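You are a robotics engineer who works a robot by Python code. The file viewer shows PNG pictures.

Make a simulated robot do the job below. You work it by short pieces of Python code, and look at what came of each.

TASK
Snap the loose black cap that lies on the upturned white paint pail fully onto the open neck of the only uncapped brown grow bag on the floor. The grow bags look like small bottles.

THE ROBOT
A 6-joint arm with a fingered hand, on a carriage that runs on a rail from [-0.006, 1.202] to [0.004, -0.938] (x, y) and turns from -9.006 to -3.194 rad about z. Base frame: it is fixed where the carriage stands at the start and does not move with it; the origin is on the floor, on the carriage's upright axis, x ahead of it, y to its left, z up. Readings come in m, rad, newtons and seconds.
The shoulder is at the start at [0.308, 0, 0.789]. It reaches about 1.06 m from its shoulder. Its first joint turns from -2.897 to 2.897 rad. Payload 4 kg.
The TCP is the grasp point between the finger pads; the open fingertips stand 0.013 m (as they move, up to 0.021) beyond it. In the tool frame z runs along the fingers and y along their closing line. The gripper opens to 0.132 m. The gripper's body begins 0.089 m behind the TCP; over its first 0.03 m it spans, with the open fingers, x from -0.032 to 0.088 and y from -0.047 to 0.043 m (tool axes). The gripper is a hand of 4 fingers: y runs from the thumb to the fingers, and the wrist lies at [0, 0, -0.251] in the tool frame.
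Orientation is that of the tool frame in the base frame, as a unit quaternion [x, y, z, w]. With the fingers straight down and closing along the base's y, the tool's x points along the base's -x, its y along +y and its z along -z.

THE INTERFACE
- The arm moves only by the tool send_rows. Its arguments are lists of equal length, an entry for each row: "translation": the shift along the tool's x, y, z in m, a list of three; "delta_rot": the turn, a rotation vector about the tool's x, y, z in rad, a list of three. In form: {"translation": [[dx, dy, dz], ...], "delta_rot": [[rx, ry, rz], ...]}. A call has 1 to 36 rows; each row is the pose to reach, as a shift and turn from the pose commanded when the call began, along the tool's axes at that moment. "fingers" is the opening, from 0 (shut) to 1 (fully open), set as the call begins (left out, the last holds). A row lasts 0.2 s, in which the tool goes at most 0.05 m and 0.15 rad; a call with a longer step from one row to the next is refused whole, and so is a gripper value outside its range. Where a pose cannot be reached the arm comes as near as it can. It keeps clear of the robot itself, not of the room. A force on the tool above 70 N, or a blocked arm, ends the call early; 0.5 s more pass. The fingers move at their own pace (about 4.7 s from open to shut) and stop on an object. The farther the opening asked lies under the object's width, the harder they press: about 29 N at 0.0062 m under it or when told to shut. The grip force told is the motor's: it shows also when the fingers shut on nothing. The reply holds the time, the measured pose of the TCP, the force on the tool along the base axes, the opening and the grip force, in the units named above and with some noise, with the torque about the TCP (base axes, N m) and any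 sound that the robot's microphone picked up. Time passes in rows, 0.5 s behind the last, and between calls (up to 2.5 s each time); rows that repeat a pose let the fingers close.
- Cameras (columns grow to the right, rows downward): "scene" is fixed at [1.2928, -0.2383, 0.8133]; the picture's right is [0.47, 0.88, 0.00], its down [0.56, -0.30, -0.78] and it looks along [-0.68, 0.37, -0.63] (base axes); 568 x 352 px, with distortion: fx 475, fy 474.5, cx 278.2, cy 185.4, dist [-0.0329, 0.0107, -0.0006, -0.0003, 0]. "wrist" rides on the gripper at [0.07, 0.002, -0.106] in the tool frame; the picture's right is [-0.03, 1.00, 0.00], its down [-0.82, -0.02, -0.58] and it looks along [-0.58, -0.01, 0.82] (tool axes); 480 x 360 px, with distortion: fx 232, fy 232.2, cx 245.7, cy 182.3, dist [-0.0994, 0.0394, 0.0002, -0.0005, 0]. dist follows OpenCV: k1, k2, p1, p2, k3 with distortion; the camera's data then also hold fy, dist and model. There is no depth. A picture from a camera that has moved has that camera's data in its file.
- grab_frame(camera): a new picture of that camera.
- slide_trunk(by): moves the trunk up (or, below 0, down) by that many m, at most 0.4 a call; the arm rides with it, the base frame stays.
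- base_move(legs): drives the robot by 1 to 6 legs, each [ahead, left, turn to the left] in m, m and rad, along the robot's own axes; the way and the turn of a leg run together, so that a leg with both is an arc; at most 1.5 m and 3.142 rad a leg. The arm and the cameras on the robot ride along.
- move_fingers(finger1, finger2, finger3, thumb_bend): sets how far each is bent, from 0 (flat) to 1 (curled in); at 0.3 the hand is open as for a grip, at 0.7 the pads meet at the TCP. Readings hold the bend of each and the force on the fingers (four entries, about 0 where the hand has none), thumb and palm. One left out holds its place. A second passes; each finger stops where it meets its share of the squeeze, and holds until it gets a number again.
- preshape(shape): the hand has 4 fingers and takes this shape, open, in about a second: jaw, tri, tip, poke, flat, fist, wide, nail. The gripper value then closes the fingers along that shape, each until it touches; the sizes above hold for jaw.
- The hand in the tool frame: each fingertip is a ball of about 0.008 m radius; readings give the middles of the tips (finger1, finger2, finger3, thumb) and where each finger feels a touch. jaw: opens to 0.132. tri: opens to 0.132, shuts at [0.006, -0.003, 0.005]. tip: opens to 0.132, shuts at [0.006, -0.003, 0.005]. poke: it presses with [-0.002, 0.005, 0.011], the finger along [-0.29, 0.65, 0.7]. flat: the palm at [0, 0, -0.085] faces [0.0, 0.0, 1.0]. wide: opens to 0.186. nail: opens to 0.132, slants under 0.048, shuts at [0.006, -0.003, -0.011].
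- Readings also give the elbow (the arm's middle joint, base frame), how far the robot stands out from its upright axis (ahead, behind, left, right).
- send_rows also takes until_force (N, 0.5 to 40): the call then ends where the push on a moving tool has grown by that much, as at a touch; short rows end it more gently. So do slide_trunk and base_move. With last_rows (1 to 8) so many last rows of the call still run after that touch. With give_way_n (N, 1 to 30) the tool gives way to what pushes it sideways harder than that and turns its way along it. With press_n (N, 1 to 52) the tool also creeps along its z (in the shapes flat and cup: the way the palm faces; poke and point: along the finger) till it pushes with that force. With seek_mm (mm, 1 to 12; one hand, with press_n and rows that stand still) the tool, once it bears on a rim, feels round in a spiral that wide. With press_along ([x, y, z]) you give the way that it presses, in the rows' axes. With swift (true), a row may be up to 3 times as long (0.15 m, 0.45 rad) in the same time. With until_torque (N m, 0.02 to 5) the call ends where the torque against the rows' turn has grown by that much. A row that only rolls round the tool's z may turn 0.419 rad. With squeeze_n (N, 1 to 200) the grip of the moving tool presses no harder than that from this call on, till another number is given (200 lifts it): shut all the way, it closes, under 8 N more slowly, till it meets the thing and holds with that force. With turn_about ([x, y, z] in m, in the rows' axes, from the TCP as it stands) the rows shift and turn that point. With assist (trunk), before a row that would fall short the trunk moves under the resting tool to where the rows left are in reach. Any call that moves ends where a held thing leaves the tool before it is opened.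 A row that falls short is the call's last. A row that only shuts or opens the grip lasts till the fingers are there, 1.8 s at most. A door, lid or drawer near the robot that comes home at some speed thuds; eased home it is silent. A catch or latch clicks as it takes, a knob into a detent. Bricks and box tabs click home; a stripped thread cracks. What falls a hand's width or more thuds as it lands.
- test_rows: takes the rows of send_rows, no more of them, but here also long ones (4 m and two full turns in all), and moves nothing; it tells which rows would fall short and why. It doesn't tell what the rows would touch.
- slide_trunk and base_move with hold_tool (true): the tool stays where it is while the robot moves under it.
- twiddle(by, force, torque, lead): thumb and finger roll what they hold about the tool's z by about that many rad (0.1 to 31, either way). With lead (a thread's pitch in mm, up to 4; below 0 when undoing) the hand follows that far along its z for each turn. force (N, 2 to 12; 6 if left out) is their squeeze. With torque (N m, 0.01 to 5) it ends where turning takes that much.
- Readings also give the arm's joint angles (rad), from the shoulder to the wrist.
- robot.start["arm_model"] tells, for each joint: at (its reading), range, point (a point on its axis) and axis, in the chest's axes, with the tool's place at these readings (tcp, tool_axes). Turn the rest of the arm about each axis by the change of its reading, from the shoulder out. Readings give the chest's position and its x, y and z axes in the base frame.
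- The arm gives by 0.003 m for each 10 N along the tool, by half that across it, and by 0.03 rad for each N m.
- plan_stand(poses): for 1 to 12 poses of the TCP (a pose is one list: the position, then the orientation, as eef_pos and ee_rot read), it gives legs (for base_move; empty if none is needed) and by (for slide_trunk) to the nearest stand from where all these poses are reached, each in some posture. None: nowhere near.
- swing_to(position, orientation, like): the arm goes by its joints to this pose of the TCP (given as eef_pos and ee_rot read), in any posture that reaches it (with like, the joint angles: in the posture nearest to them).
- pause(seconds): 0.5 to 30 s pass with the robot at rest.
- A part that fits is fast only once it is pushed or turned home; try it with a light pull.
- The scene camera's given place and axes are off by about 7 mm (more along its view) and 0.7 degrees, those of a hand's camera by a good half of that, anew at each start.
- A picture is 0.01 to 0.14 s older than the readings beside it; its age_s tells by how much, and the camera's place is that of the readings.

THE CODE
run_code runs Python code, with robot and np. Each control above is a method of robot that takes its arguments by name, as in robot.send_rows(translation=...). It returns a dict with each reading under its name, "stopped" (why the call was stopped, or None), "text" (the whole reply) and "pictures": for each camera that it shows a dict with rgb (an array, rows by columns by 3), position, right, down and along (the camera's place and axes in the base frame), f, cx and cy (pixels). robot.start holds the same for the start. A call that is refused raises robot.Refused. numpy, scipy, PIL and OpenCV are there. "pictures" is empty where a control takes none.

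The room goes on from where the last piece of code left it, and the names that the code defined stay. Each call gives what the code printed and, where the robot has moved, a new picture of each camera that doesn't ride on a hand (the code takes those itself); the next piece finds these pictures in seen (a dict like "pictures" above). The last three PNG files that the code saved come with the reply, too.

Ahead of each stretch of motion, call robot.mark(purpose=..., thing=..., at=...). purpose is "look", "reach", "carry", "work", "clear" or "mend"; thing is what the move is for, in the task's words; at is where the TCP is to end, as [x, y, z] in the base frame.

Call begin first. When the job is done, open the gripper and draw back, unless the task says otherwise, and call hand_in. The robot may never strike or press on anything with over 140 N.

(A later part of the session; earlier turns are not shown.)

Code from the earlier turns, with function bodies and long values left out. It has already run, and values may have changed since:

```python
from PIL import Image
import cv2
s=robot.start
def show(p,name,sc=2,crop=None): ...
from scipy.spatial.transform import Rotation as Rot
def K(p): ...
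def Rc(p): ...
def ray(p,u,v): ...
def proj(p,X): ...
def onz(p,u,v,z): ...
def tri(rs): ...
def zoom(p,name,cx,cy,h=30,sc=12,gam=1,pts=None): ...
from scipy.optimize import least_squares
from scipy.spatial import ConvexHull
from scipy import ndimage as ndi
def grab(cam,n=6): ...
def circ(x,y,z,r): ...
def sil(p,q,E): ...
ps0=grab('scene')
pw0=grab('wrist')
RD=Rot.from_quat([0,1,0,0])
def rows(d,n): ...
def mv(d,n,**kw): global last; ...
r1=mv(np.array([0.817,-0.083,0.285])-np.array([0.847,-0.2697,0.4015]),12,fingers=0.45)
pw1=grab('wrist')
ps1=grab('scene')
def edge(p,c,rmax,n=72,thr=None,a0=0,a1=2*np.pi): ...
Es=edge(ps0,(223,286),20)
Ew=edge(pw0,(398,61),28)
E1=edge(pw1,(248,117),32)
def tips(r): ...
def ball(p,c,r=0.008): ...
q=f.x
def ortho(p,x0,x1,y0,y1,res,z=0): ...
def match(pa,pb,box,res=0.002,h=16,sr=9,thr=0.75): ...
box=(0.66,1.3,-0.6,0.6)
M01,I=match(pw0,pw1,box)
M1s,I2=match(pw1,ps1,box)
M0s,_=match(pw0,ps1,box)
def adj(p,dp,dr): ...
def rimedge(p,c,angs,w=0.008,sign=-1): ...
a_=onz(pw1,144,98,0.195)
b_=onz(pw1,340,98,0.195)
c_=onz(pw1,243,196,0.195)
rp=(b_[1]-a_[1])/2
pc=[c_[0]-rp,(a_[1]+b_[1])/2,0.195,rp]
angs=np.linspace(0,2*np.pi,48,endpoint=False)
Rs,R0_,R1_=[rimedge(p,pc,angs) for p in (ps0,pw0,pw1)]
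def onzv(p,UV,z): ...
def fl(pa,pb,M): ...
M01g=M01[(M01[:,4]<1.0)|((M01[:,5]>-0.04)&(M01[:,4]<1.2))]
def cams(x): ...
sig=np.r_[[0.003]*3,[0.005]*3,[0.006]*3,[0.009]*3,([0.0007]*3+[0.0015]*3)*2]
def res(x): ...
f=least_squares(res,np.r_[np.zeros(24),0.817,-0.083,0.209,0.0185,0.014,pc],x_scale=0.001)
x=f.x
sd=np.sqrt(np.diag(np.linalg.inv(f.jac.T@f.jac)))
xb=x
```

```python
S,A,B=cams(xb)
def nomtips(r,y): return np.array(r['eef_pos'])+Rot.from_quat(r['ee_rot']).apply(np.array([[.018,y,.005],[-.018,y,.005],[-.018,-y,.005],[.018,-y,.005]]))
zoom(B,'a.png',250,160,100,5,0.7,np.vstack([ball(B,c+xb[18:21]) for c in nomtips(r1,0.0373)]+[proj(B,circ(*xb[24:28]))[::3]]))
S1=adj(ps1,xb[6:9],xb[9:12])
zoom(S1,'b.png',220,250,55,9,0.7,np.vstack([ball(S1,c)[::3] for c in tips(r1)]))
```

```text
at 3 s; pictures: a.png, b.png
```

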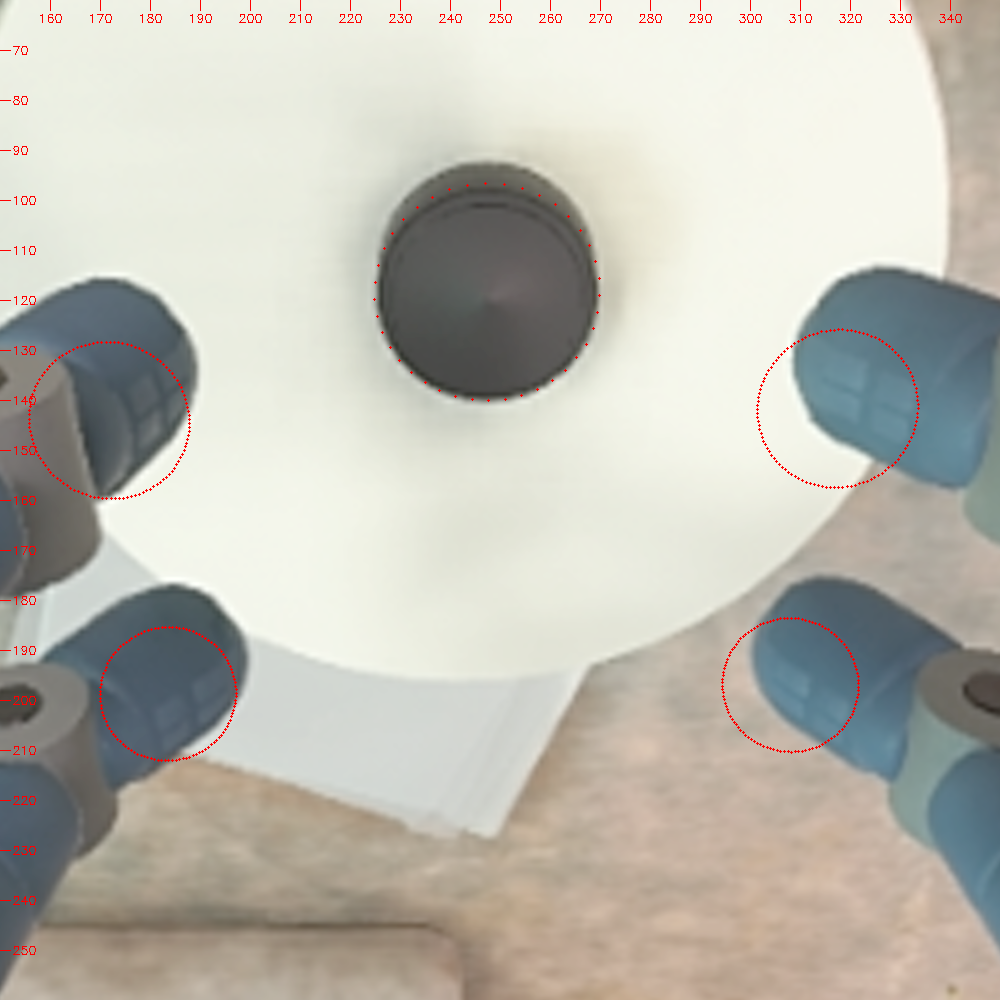

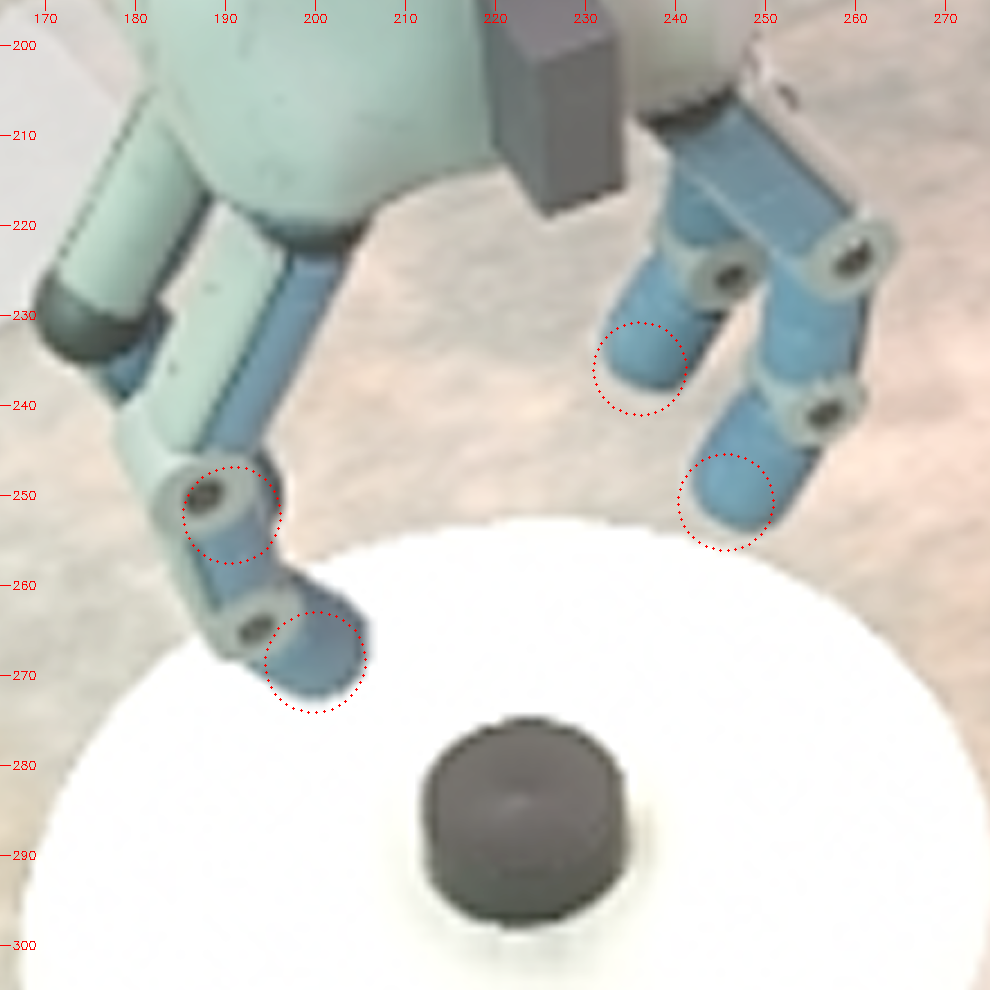

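```python
robot.mark(purpose='reach',thing='loose black cap',at=[0.8186,-0.0828,0.203])
r2=mv([0.0018,-0.0004,-0.070],7,fingers=0.31)
pw2=grab('wrist');ps2=grab('scene')
zoom(pw2,'a.png',250,160,90,5,0.7);zoom(ps2,'b.png',222,280,45,10,0.7)
```

```text
time: 4.7
eef_pos: [0.8194, -0.0835, 0.2159]
ee_rot: [0.0, 1.0, -0.001, 0.0]
contact_force: [-0.5, 0.1, 0.7]
torque: [-0.02, 0.0, 0.01]
opening: 0.0404
finger_force: 0.1
shape: jaw
bend: [0.58, 0.58, 0.58, 0.58]
finger forces: [0.1, 0.1, 0.0, 0.0, 0.0, 0.0]
fingertips: [[0.0182, 0.0286, 0.0057], [-0.0177, 0.0279, 0.0055], [-0.0179, -0.0293, 0.0051], [0.0177, -0.0287, 0.005]]
joint angles: [0.162, 1.372, 0.0, 1.623, 0.0, 0.145, -1.731]
elbow: [0.7252, -0.0669, 0.8351]
joints allow a turn about the tool's z of: [4.712, -1.222]
trunk travel left (down, up): [-0.104, 0.524]
robot x, y, heading: [-0.0015, -0.002, -0.003]
stands out: [0.869, 0.3, 1.433, 1.168]
chest position: [0.3089, 0.0001, 0.7886]
chest axes: [[1.0, 0.0, 0.0], [0.0, 1.0, 0.0], [0.0, 0.0, 1.0]]
at 5 s; pictures: scene, a.png, b.png
```

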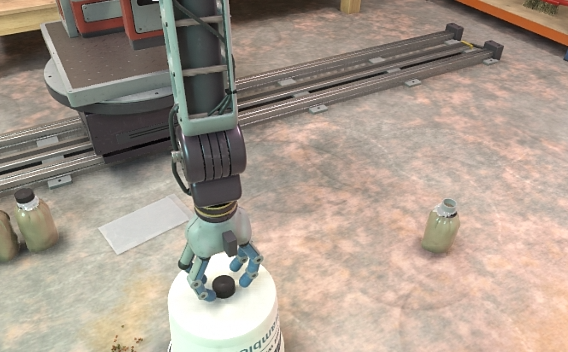

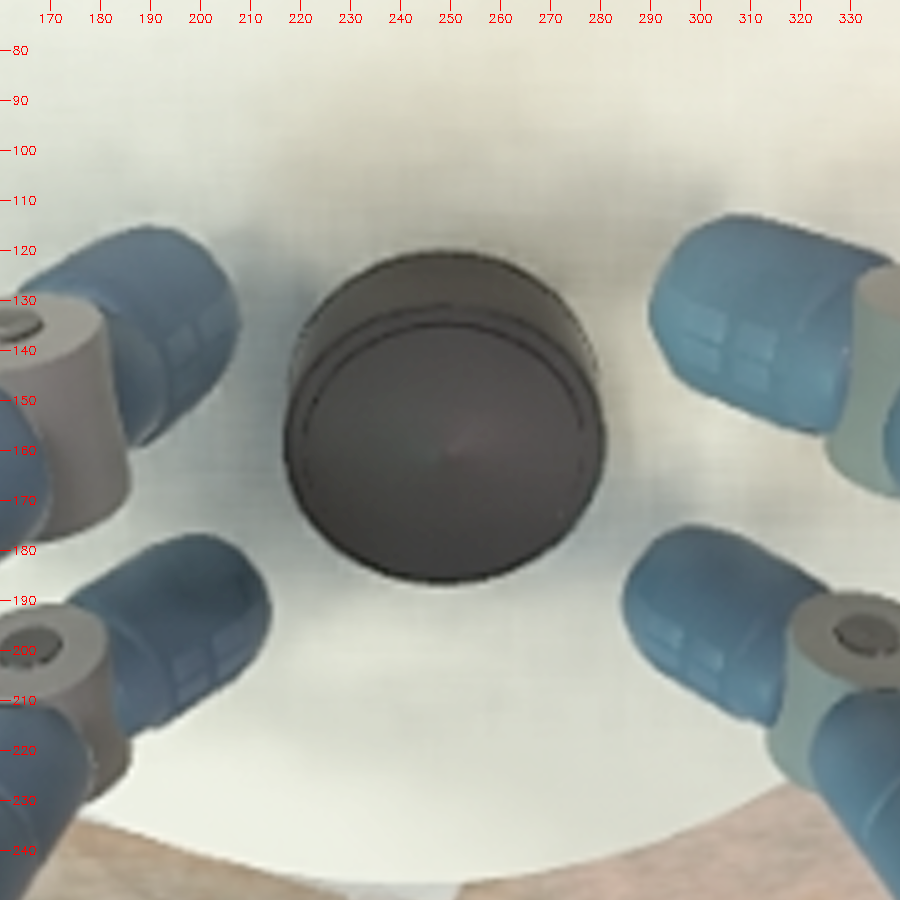

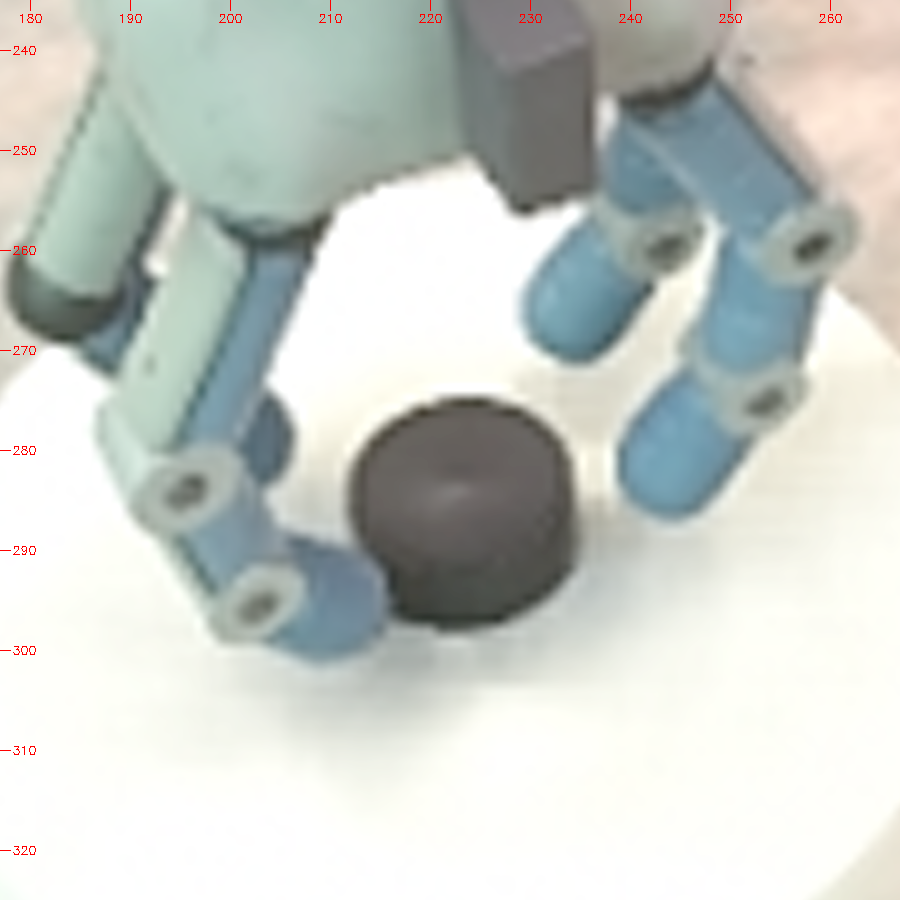

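```python
D=[[0.0006,0,-0.004],[0.0012,0,-0.0075],[0.0012,0,-0.0095],[0.0012,0,-0.0107],[0.0012,0,-0.0116],[0.0012,0,-0.0124],[0.0012,0,-0.013]]
r3=robot.send_rows(translation=[RD.inv().apply(d).tolist() for d in D],delta_rot=[[0,0,0]]*len(D),until_force=2.5)
print(r3['text'])
pw3=grab('wrist');ps3=grab('scene')
zoom(pw3,'a.png',250,160,90,5,0.7);zoom(ps3,'b.png',222,280,45,10,0.7)
```

```text
time: 6.5
eef_pos: [0.8192, -0.0832, 0.2054]
ee_rot: [0.0, 1.0, -0.001, 0.0]
contact_force: [0.1, -0.8, 0.3]
torque: [0.03, 0.01, 0.0]
opening: 0.0407
finger_force: 0.1
shape: jaw
bend: [0.58, 0.58, 0.58, 0.58]
finger forces: [0.3, 0.3, 0.0, 0.1, 0.1, 0.1]
fingertips: [[0.0182, 0.0286, 0.0057], [-0.0177, 0.0279, 0.0055], [-0.0179, -0.0293, 0.0051], [0.0177, -0.0287, 0.005]]
joint angles: [0.162, 1.398, 0.0, 1.6, 0.002, 0.143, -1.735]
elbow: [0.7247, -0.0688, 0.8228]
joints allow a turn about the tool's z of: [4.712, -1.222]
trunk travel left (down, up): [-0.104, 0.524]
robot x, y, heading: [-0.0015, -0.002, -0.003]
stands out: [0.869, 0.3, 1.433, 1.168]
chest position: [0.3089, 0.0001, 0.7885]
chest axes: [[1.0, 0.0, 0.0], [0.0, 1.0, 0.0], [0.0, 0.0, 1.0]]
stopped in row 7: the force on the tool changed by as much as was asked; the commanded pose now lies on the row's line, as far along as the tool got
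at 6 s; pictures: scene, a.png, b.png
```

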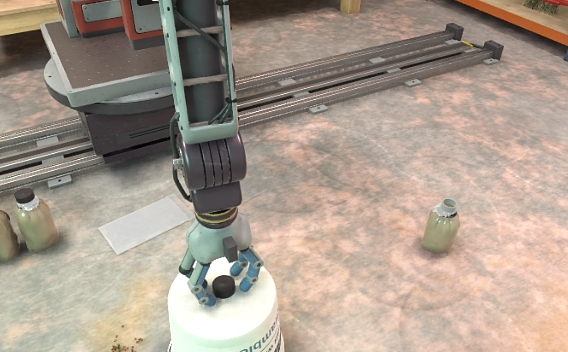

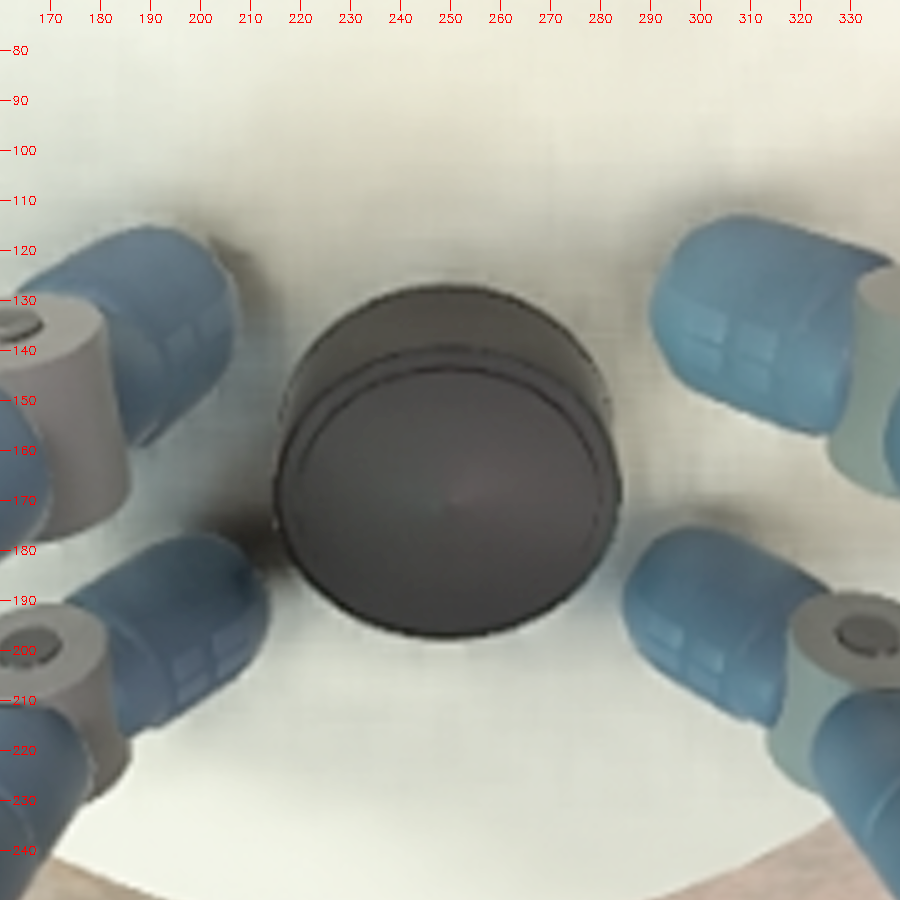

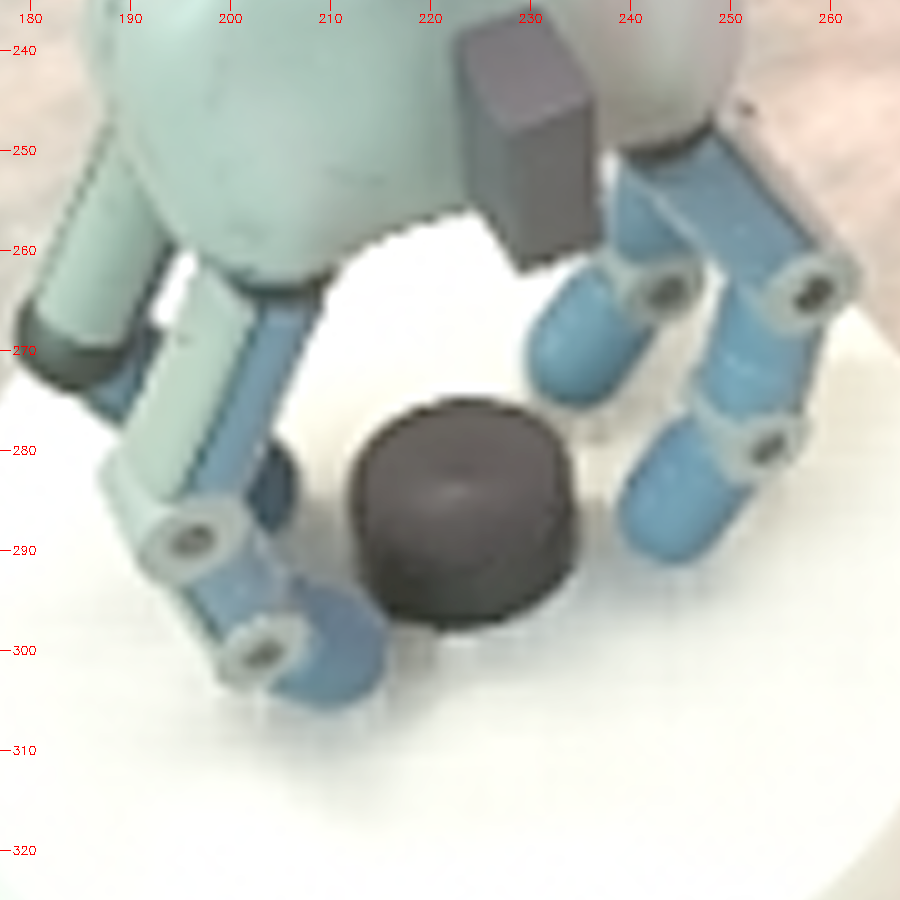

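```python
r4=robot.send_rows(translation=[[0,0,0]],delta_rot=[[0,0,0]],fingers=0,squeeze_n=20)
print(r4['text'])
pw4=grab('wrist');ps4=grab('scene')
zoom(pw4,'a.png',250,160,90,5,0.7);zoom(ps4,'b.png',222,280,45,10,0.7)
```

```text
time: 8.2
eef_pos: [0.8192, -0.0832, 0.2052]
ee_rot: [0.0, 1.0, -0.001, 0.0]
contact_force: [0.1, 0.4, 0.1]
mean force: [0.18, 0.01, 0.3]
torque: [0.0, 0.01, 0.04]
opening: 0.0175
finger_force: 18.5
shape: jaw
bend: [0.69, 0.66, 0.65, 0.66]
finger forces: [12.7, 17.3, 13.8, 0.0, 12.3, 0.0]
fingertips: [[0.0185, 0.0119, 0.0034], [-0.0182, 0.0145, 0.0041], [-0.0181, -0.0175, 0.0039], [0.0198, -0.0116, 0.0029]]
touch: [[0.0139, 0.0103, 0.0055], [-0.0152, 0.0126, 0.0038], [-0.0142, -0.015, 0.0045], [0.0148, -0.0098, 0.0031]]
joint angles: [0.162, 1.398, 0.0, 1.6, 0.0, 0.143, -1.733]
elbow: [0.7273, -0.0688, 0.8241]
joints allow a turn about the tool's z of: [4.712, -1.222]
trunk travel left (down, up): [-0.104, 0.524]
robot x, y, heading: [-0.0015, -0.002, -0.003]
stands out: [0.869, 0.3, 1.433, 1.168]
chest position: [0.3089, 0.0001, 0.7885]
chest axes: [[1.0, 0.0, 0.0], [0.0, 1.0, 0.0], [0.0, 0.0, 1.0]]
at 8 s; pictures: scene, a.png, b.png
```

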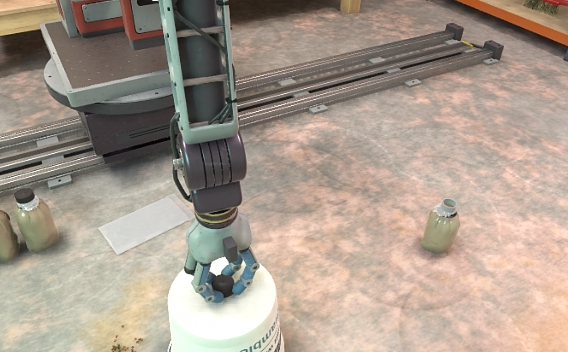

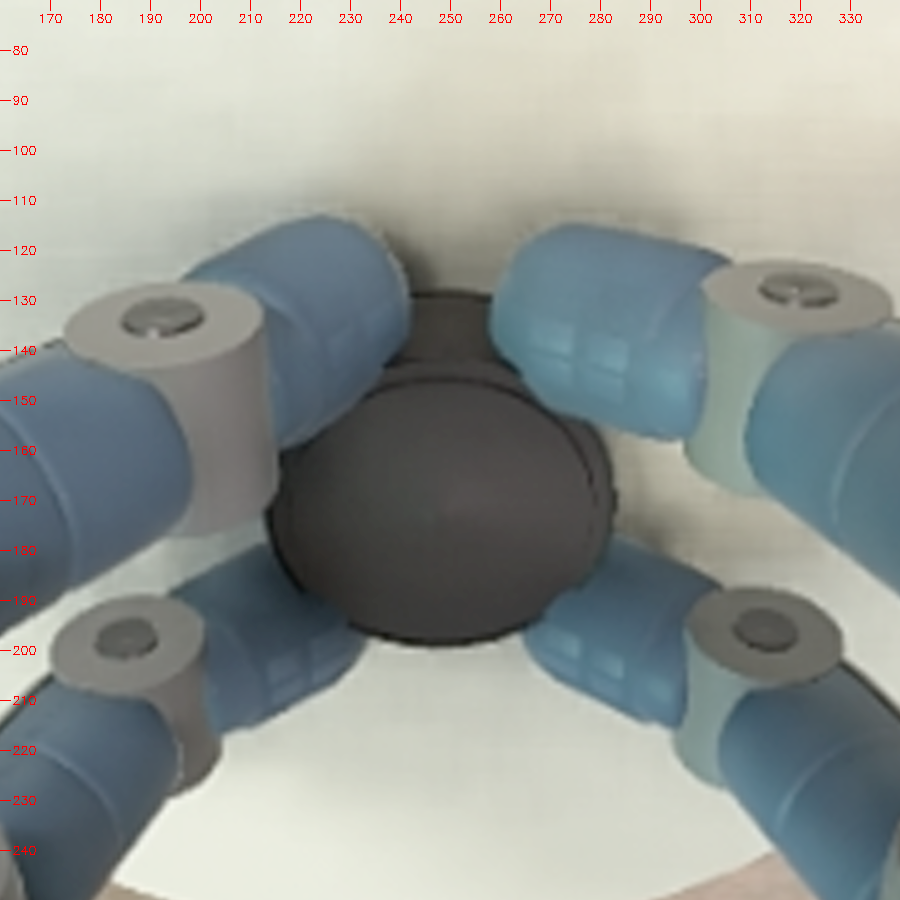

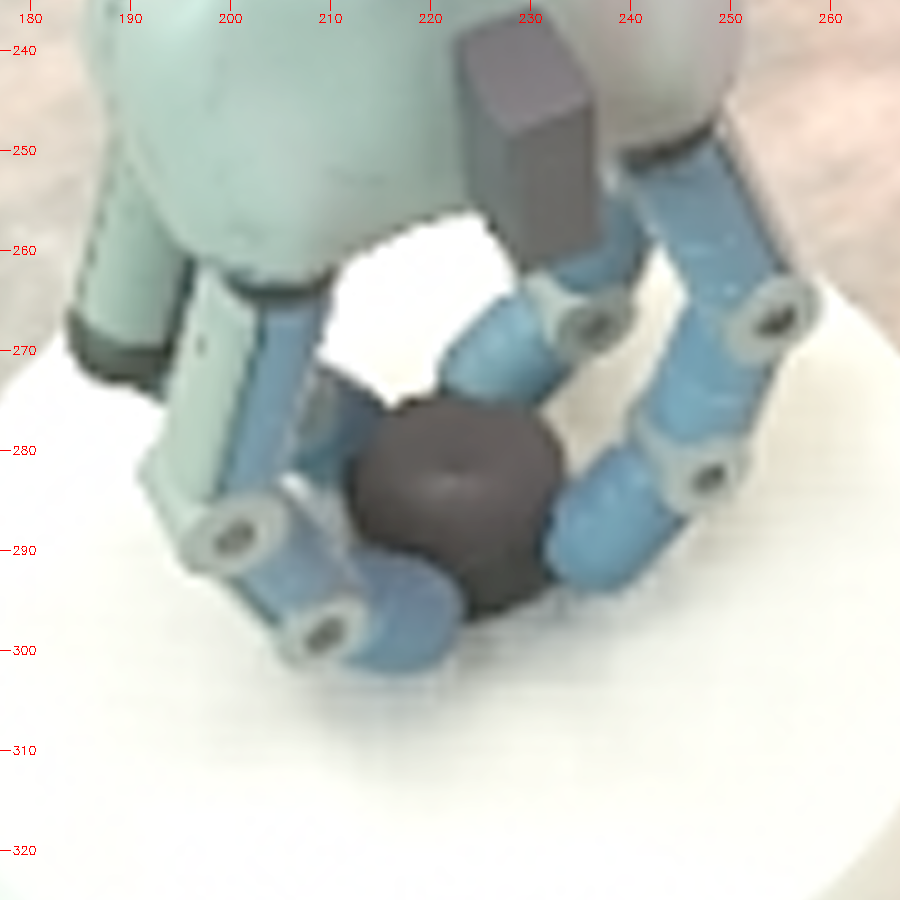

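```python
from scipy.interpolate import CubicSpline
print([onz(S,449.3,202.5,z)+[0.004,-0.0024,0] for z in (0.12,0.13,0.14)])
def bez(P,n):
    P=np.array(P,float);t=np.linspace(0,1,400)[:,None]
    C=(1-t)**3*P[0]+3*(1-t)**2*t*P[1]+3*(1-t)*t**2*P[2]+t**3*P[3]
    L=np.r_[0,np.cumsum(np.linalg.norm(np.diff(C,axis=0),axis=1))];k=np.arange(1,n+1)/n;w=(3*k**2-2*k**3)*L[-1]
    return np.c_[[np.interp(w,L,C[:,i]) for i in range(3)]].T
nk=onz(S,449.3,202.5,0.128)+[0.004,-0.0024,0]
d=np.array([nk[0]+0.006,nk[1]-0.025,0.285])-np.array(r4['eef_pos'])
P=bez([[0,0,0],[0,0,0.13],[d[0]*0.7,d[1]*0.7,d[2]+0.05],d],24)
print(P[:5],np.linalg.norm(np.diff(P,axis=0),axis=1).max())
robot.mark(purpose='carry',thing='black cap to the open neck of the uncapped grow bag',at=[float(nk[0]),float(nk[1]),0.14])
r5=robot.send_rows(translation=RD.inv().apply(P).tolist(),delta_rot=[[0,0,0]]*len(P))
print(r5['text'])
pw5=grab('wrist');ps5=grab('scene')
show(pw5,'w.png',2);zoom(pw5,'a.png',260,120,90,5,0.8);zoom(ps5,'b.png',455,180,80,6,0.8)
```

```text
[array([0.7813, 0.4751, 0.12  ]), array([0.7887, 0.4647, 0.13  ]), array([0.7961, 0.4542, 0.14  ])]
[[-0.      0.0001  0.0029]
 [-0.      0.001   0.0112]
 [-0.0002  0.0046  0.0241]
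 [-0.0007  0.0135  0.0395]
 [-0.0014  0.0287  0.0551]] 0.035800664957481375
time: 13.4
eef_pos: [0.7932, 0.4426, 0.284]
ee_rot: [0.0, 1.0, -0.001, 0.0]
contact_force: [-0.1, 0.2, 1.1]
torque: [0.01, 0.0, 0.02]
opening: 0.0161
finger_force: 19.8
shape: jaw
bend: [0.69, 0.66, 0.65, 0.67]
finger forces: [14.8, 19.5, 15.5, 0.1, 13.5, 0.1]
fingertips: [[0.0185, 0.0119, 0.0034], [-0.0182, 0.0145, 0.0041], [-0.018, -0.0159, 0.0041], [0.0204, -0.0097, 0.0031]]
touch: [[0.0142, 0.0086, 0.0054], [-0.016, 0.0111, 0.0043], [-0.0141, -0.0143, 0.0039], [0.0151, -0.0095, 0.003]]
joint angles: [-0.738, 1.37, 0.0, 1.213, 0.0, 0.559, -0.831]
elbow: [0.6231, 0.287, 0.834]
joints allow a turn about the tool's z of: [3.84, -2.094]
trunk travel left (down, up): [-0.104, 0.524]
robot x, y, heading: [-0.0015, -0.002, -0.003]
stands out: [0.857, 0.3, 1.433, 1.168]
chest position: [0.3089, 0.0001, 0.7886]
chest axes: [[1.0, 0.0, 0.0], [0.0, 1.0, 0.0], [0.0, 0.0, 1.0]]
at 13 s; pictures: scene, w.png, a.png, b.png
```

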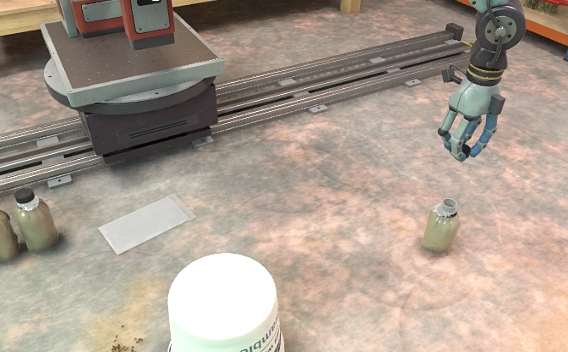

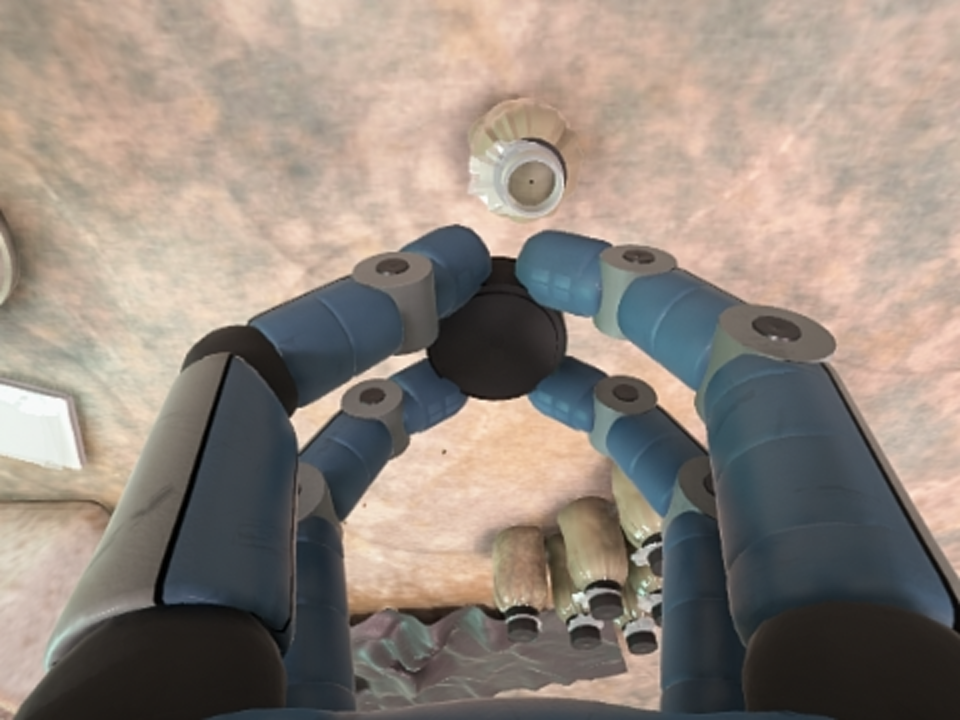

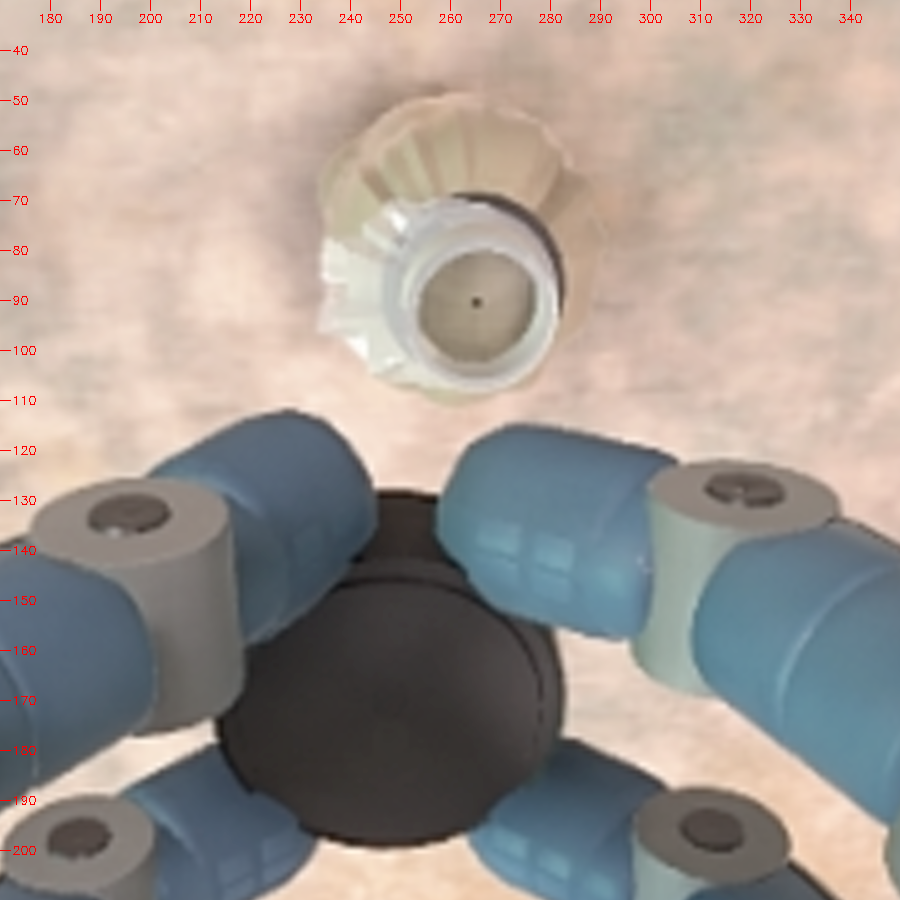

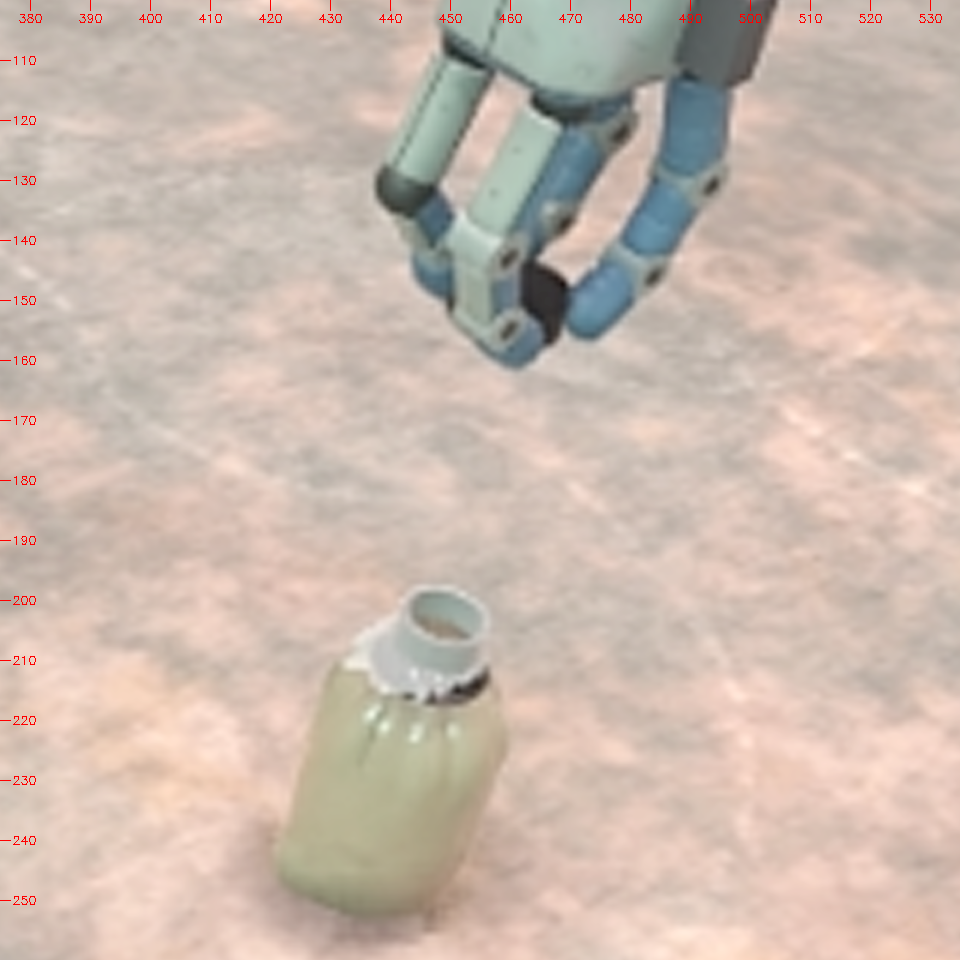

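```python
def zoomc(p,name,cx,cy,h,sc,lo,hi,pts=None):
    o=dict(p);o['rgb']=np.clip((p['rgb'].astype(float)-lo)/(hi-lo)*255,0,255).astype(np.uint8);return zoom(o,name,cx,cy,h,sc,1,pts)
pw5=grab('wrist',12);ps5=grab('scene',12)
zoomc(pw5,'a.png',265,91,24,18,120,255);zoomc(ps5,'b.png',449,205,14,30,80,240);zoomc(pw5,'c.png',248,165,45,10,10,120)
M5s,I=match(pw5,ps1,(0.62,1.1,0.05,0.95),thr=0.9);print(len(M5s));print(M5s[::6,4:])
```

```text
43
[[ 0.766   0.132  -0.0016  0.0019  0.9787]
 [ 0.766   0.324  -0.0034 -0.0015  0.9384]
 [ 0.798   0.132  -0.0016  0.0023  0.9854]
 [ 0.798   0.324  -0.0036 -0.0011  0.9651]
 [ 0.798   0.74   -0.0072 -0.0118  0.9716]
 [ 0.83    0.26   -0.0032  0.0002  0.9767]
 [ 0.83    0.708  -0.0074 -0.011   0.9671]
 [ 0.862   0.708  -0.0075 -0.0107  0.9689]]
at 13 s; pictures: a.png, b.png, c.png
```

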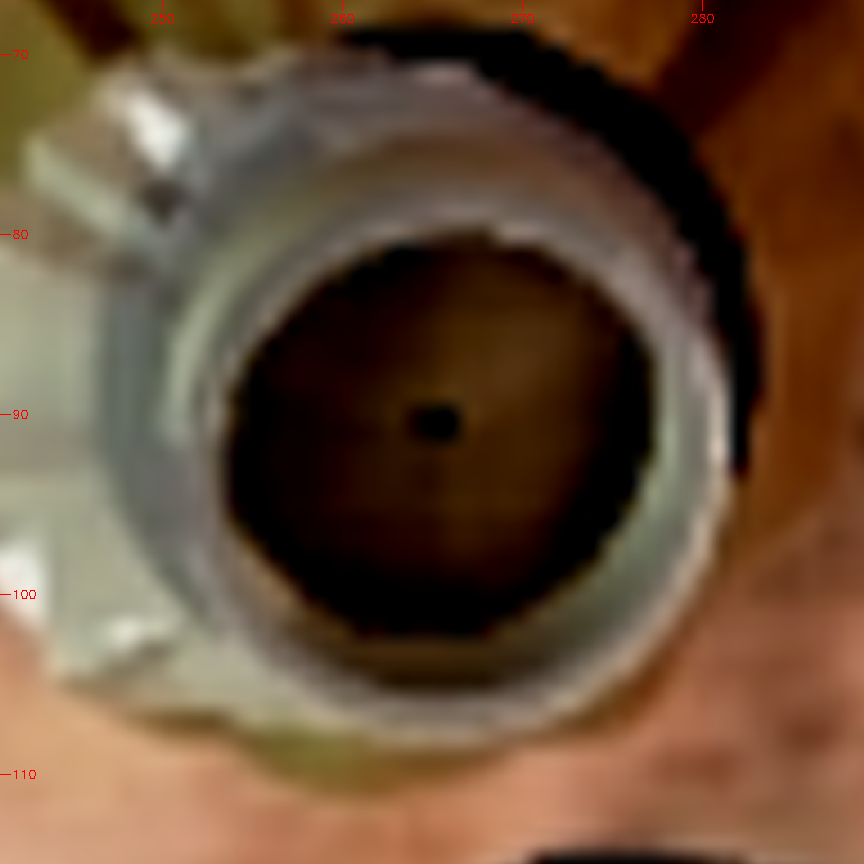

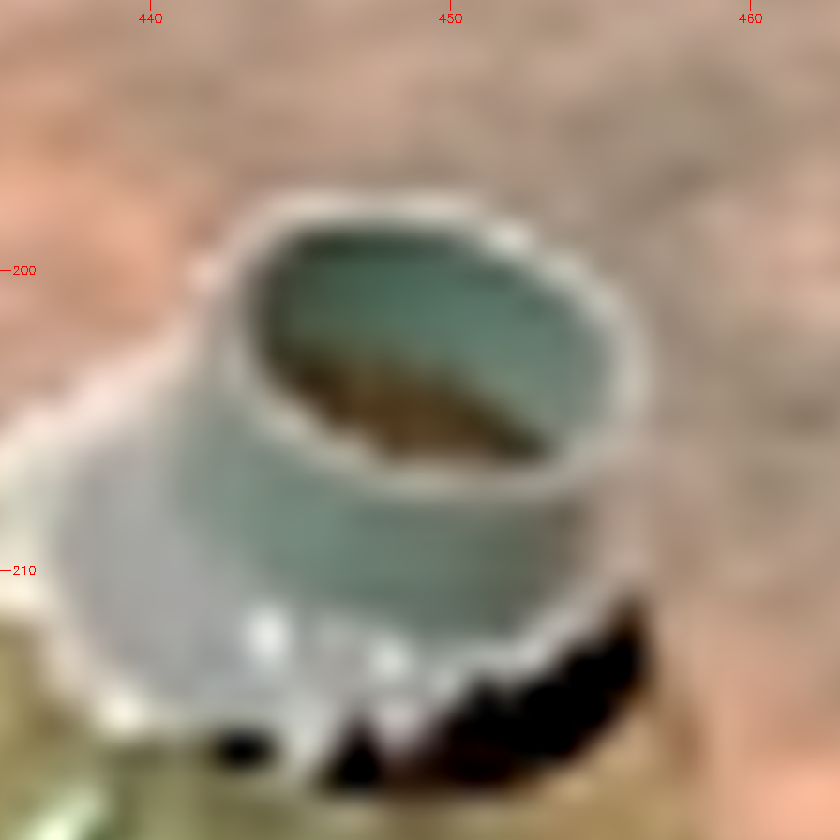

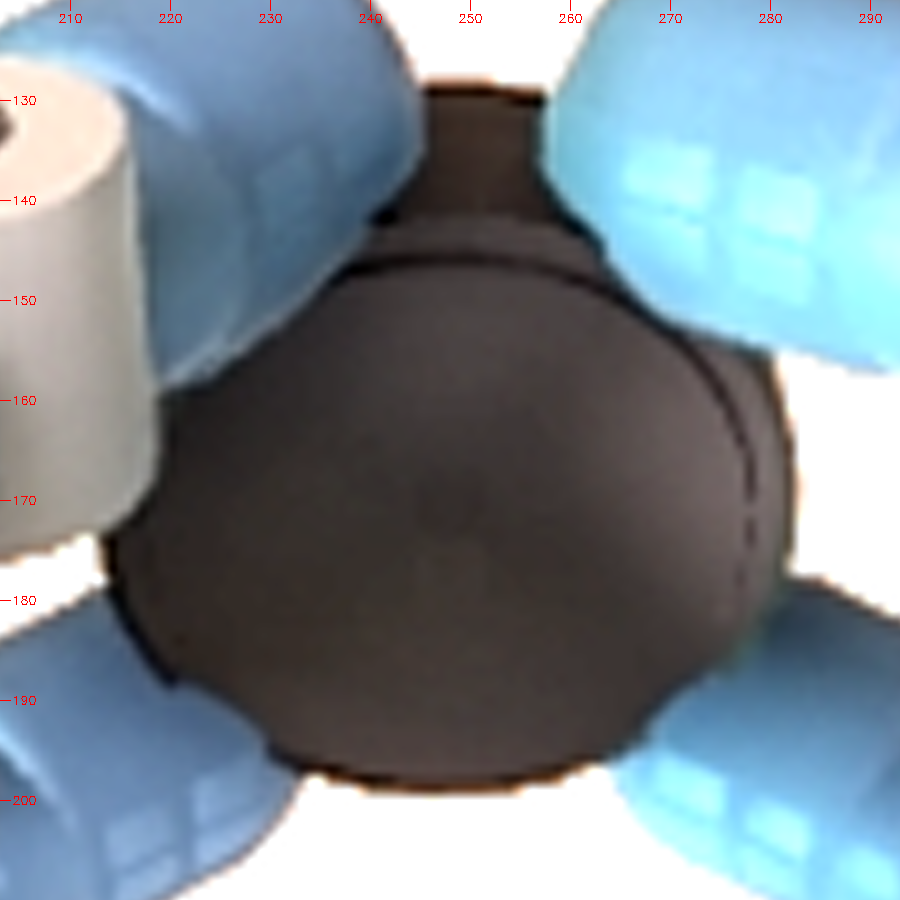

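```python
Nw=np.array([(215,420),(720,440),(450,715),(470,212),(640,285),(620,655),(300,275),(290,655),(695,550)])/18+[241,67]
Ns=np.array([(380,205),(515,240),(600,300),(635,375),(590,455),(480,482),(340,455),(280,415),(228,320),(290,212)])/30+[435,191]
E2=edge(pw2,(249,156),42);E3=edge(pw3,(249,164),42)
dg=np.pi/180
E5=np.vstack([edge(pw5,(248,168),46,n,None,a*dg,b*dg) for a,b,n in ((-16,12,8),(66,110,10),(165,171,4),(-92,-80,4))])
W=[pw0,pw1,pw2,pw3,pw5];RW=[s,r1,r2,r3,r5]
def cams(x):
    return adj(ps0,x[6:9],x[9:12]),[adj(p,x[0:3]+x[12+6*i:15+6*i],x[3:6]+x[15+6*i:18+6*i]) for i,p in enumerate(W)]
sig=np.r_[[0.003]*3,[0.005]*3,[0.006]*3,[0.009]*3,([0.0007]*3+[0.0015]*3)*5]
def hcap(h,q):
    c=np.array(r5['eef_pos'])+h[:3];R=Rot.from_rotvec([h[3],h[4],0])
    return c+R.apply(np.vstack([circ(0,0,q[4]/2,q[3]),circ(0,0,-q[4]/2,q[3])]))
def cres(p,P,E):
    eq=ConvexHull(proj(p,P)).equations;return (E@eq[:,:2].T+eq[:,2]).max(1)
def res(x,det=False):
    S,V=cams(x);q=x[42:47];pc=x[47:51];n=x[51:55];h=x[55:60]
    r=[fl(V[0],V[1],M01g)/0.5,fl(V[1],S,M1s)/0.3,fl(V[4],S,M5s)/0.3,sil(S,q,Es)/0.8]+[sil(p,q,E)/0.8 for p,E in zip(V,(Ew,E1,E2,E3))]
    for p,E in ((S,Rs),(V[0],R0_),(V[1],R1_)):
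        r.append((np.linalg.norm(onzv(p,E,pc[2])[:,:2]-pc[:2],axis=1)-pc[3])/0.001)
    r+= [cres(S,circ(*n),Ns)/0.3,cres(V[4],circ(*n),Nw)/0.4,cres(V[4],hcap(h,q)+x[36:39],E5)/0.4]
    if det: return r
    r=np.concatenate(r);r=np.sign(r)*np.sqrt(4*np.log1p(r*r/4))
    return np.r_[r,x[:42]/sig,(h[:2]-[0.0018,-0.0006])/0.0008,h[3:]/0.05,(pc[2]-0.191)/0.001]
x0=np.r_[xb[:24],np.zeros(18),xb[24:33],0.783,0.47,0.128,0.015,-0.002,0.001,-0.006,0,0]
f=least_squares(res,x0,x_scale=0.001);x=xc=f.x;C=np.linalg.inv(f.jac.T@f.jac);sd=np.sqrt(np.diag(C))
for n,a,b in [('wrist',0,6),('scene',6,12)]+[('v%d'%i,12+6*i,18+6*i) for i in range(5)]+[('cap',42,47),('pail',47,51),('neck',51,55),('held',55,60)]:print(n,x[a:b],sd[a:b])
print([round(float(np.median(abs(r))),2) for r in res(x,True)])
J=np.zeros((3,60));J[:,51:54]=np.eye(3);J[:,55:58]=-np.eye(3);J[:,36:39]=-np.eye(3)
off=J@x-np.array(r5['eef_pos']);print('neck - cap middle',off,np.sqrt(np.diag(J@C@J.T)))
S,V=cams(x);S5=adj(ps5,x[6:9],x[9:12])
zoom(S5,'b.png',458,150,24,16,0.8,proj(S5,hcap(x[55:60],x[42:47])+x[36:39])[::2])
zoom(V[4],'a.png',255,135,70,6,0.7,np.vstack([proj(V[4],hcap(x[55:60],x[42:47])+x[36:39])[::2],proj(V[4],circ(*x[51:55]))[::3]]))
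```

```text
wrist [ 0.0068 -0.0021 -0.004   0.0003  0.0041  0.0093] [0.0009 0.0008 0.0007 0.0013 0.0022 0.0018]
scene [ 0.001  -0.0111  0.0003  0.0101 -0.0075 -0.006 ] [0.002  0.0016 0.0021 0.0012 0.0022 0.002 ]
v0 [-0.0008 -0.0007  0.0006 -0.0013  0.0005  0.0003] [0.0006 0.0006 0.0005 0.0011 0.0011 0.0011]
v1 [ 0.0001  0.0006 -0.0006  0.0007  0.0011  0.0003] [0.0004 0.0004 0.0004 0.001  0.0011 0.001 ]
v2 [ 0.0006  0.0001  0.0001 -0.     -0.0004  0.    ] [0.0004 0.0004 0.0005 0.0015 0.0015 0.0015]
v3 [ 0.0003  0.0002 -0.0004  0.0001 -0.0001  0.    ] [0.0004 0.0004 0.0004 0.0015 0.0015 0.0015]
v4 [-0.0002 -0.      0.      0.0006 -0.0007  0.0002] [0.0007 0.0007 0.0006 0.0012 0.0014 0.0013]
cap [ 0.8204 -0.084   0.204   0.0186  0.0147] [0.0009 0.0009 0.0006 0.0001 0.0003]
pail [ 0.8252 -0.0889  0.1898  0.087 ] [0.0009 0.0009 0.0005 0.0002]
neck [0.7922 0.4639 0.1319 0.015 ] [0.0011 0.0011 0.0005 0.0001]
held [ 0.0013 -0.0003 -0.0053 -0.0109 -0.0173] [0.0008 0.0008 0.0008 0.0256 0.0284]
[0.2, 0.16, 0.16, 0.24, 0.14, 0.18, 0.25, 0.24, 0.36, 0.3, 0.17, 0.57, 0.31, 0.21]
neck - cap middle [-0.0022  0.0215 -0.1468] [0.0005 0.0003 0.0008]
at 13 s; pictures: b.png, a.png
```

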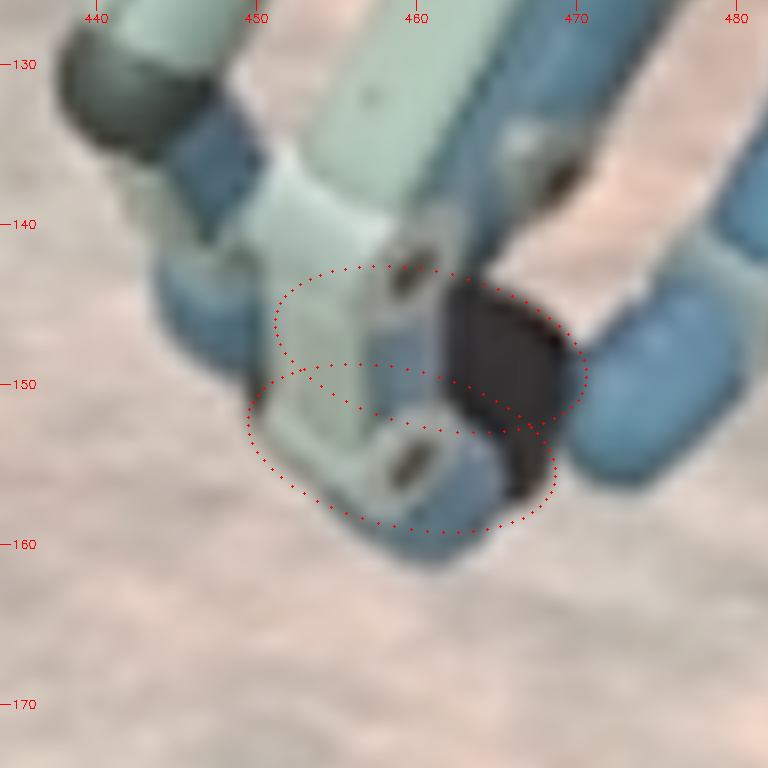

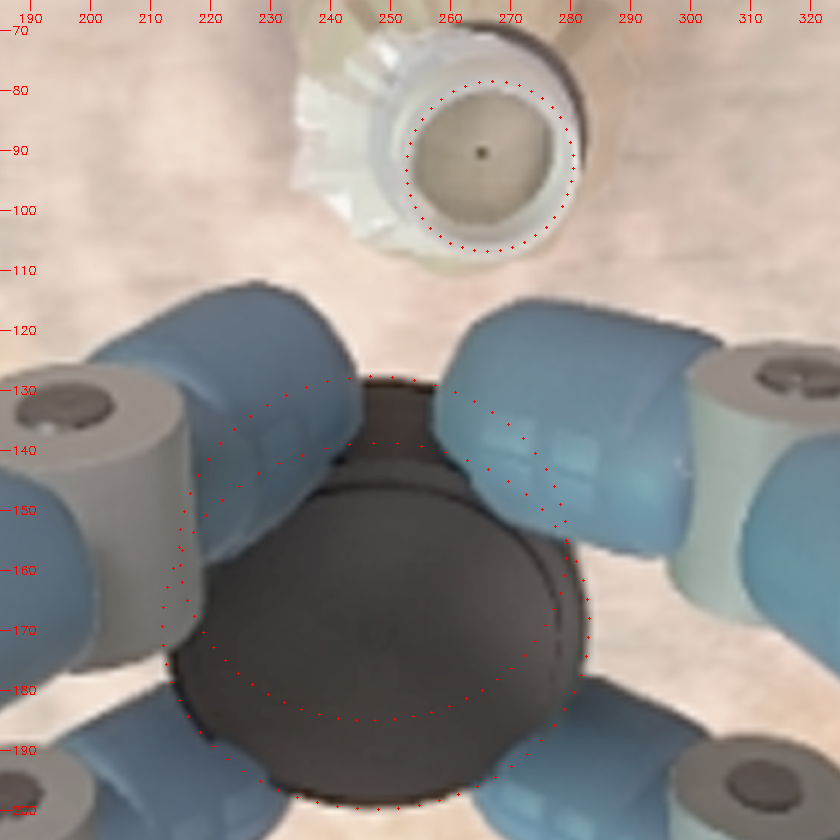

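```python
d=np.array([-0.0022,0.0215,-0.129])
P=bez([[0,0,0],[d[0]*0.6,d[1]*0.6,-0.035],[d[0],d[1],-0.07],d],10)
robot.mark(purpose='carry',thing='black cap onto the open neck of the grow bag',at=[0.791,0.464,0.143])
r6=robot.send_rows(translation=RD.inv().apply(P).tolist(),delta_rot=[[0,0,0]]*len(P))
print(r6['text'])
pw6=grab('wrist',10);ps6=grab('scene',10)
def overlay(pw,ps,r):
    Vw=adj(pw,xc[0:3],xc[3:6]);Ss=adj(ps,xc[6:9],xc[9:12])
    H=hcap(xc[55:60],xc[42:47])-r5['eef_pos']+r['eef_pos']
    zoom(Ss,'b.png',449,203,26,16,0.8,np.vstack([proj(Ss,H)[::3],proj(Ss,circ(*xc[51:55]))[::2]]))
    zoom(Vw,'a.png',249,140,64,7,0.9,np.vstack([proj(Vw,H)[::3],proj(Vw,circ(*xc[51:55]))[::2]]))
overlay(pw6,ps6,r6)
```

```text
time: 15.8
eef_pos: [0.7913, 0.4636, 0.1556]
ee_rot: [0.0, 1.0, -0.002, 0.0]
contact_force: [-0.8, -1.2, 0.5]
torque: [0.0, 0.02, 0.0]
opening: 0.0161
finger_force: 19.6
shape: jaw
bend: [0.69, 0.66, 0.65, 0.67]
finger forces: [14.8, 19.6, 15.5, 0.0, 13.7, 0.0]
fingertips: [[0.0185, 0.0119, 0.0034], [-0.0182, 0.0145, 0.0041], [-0.018, -0.0159, 0.0041], [0.0204, -0.0097, 0.0031]]
touch: [[0.0135, 0.0094, 0.0058], [-0.016, 0.0115, 0.0036], [-0.0142, -0.0144, 0.0041], [0.0154, -0.0092, 0.0035]]
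joint angles: [-0.764, 1.726, 0.0, 0.775, 0.0, 0.642, -0.806]
elbow: [0.6052, 0.2827, 0.6826]
joints allow a turn about the tool's z of: [3.84, -2.094]
trunk travel left (down, up): [-0.104, 0.524]
robot x, y, heading: [-0.0015, -0.002, -0.003]
stands out: [0.856, 0.3, 1.433, 1.168]
chest position: [0.3089, 0.0001, 0.7885]
chest axes: [[1.0, 0.0, 0.0], [0.0, 1.0, 0.0], [0.0, 0.0, 1.0]]
at 16 s; pictures: scene, b.png, a.png
```

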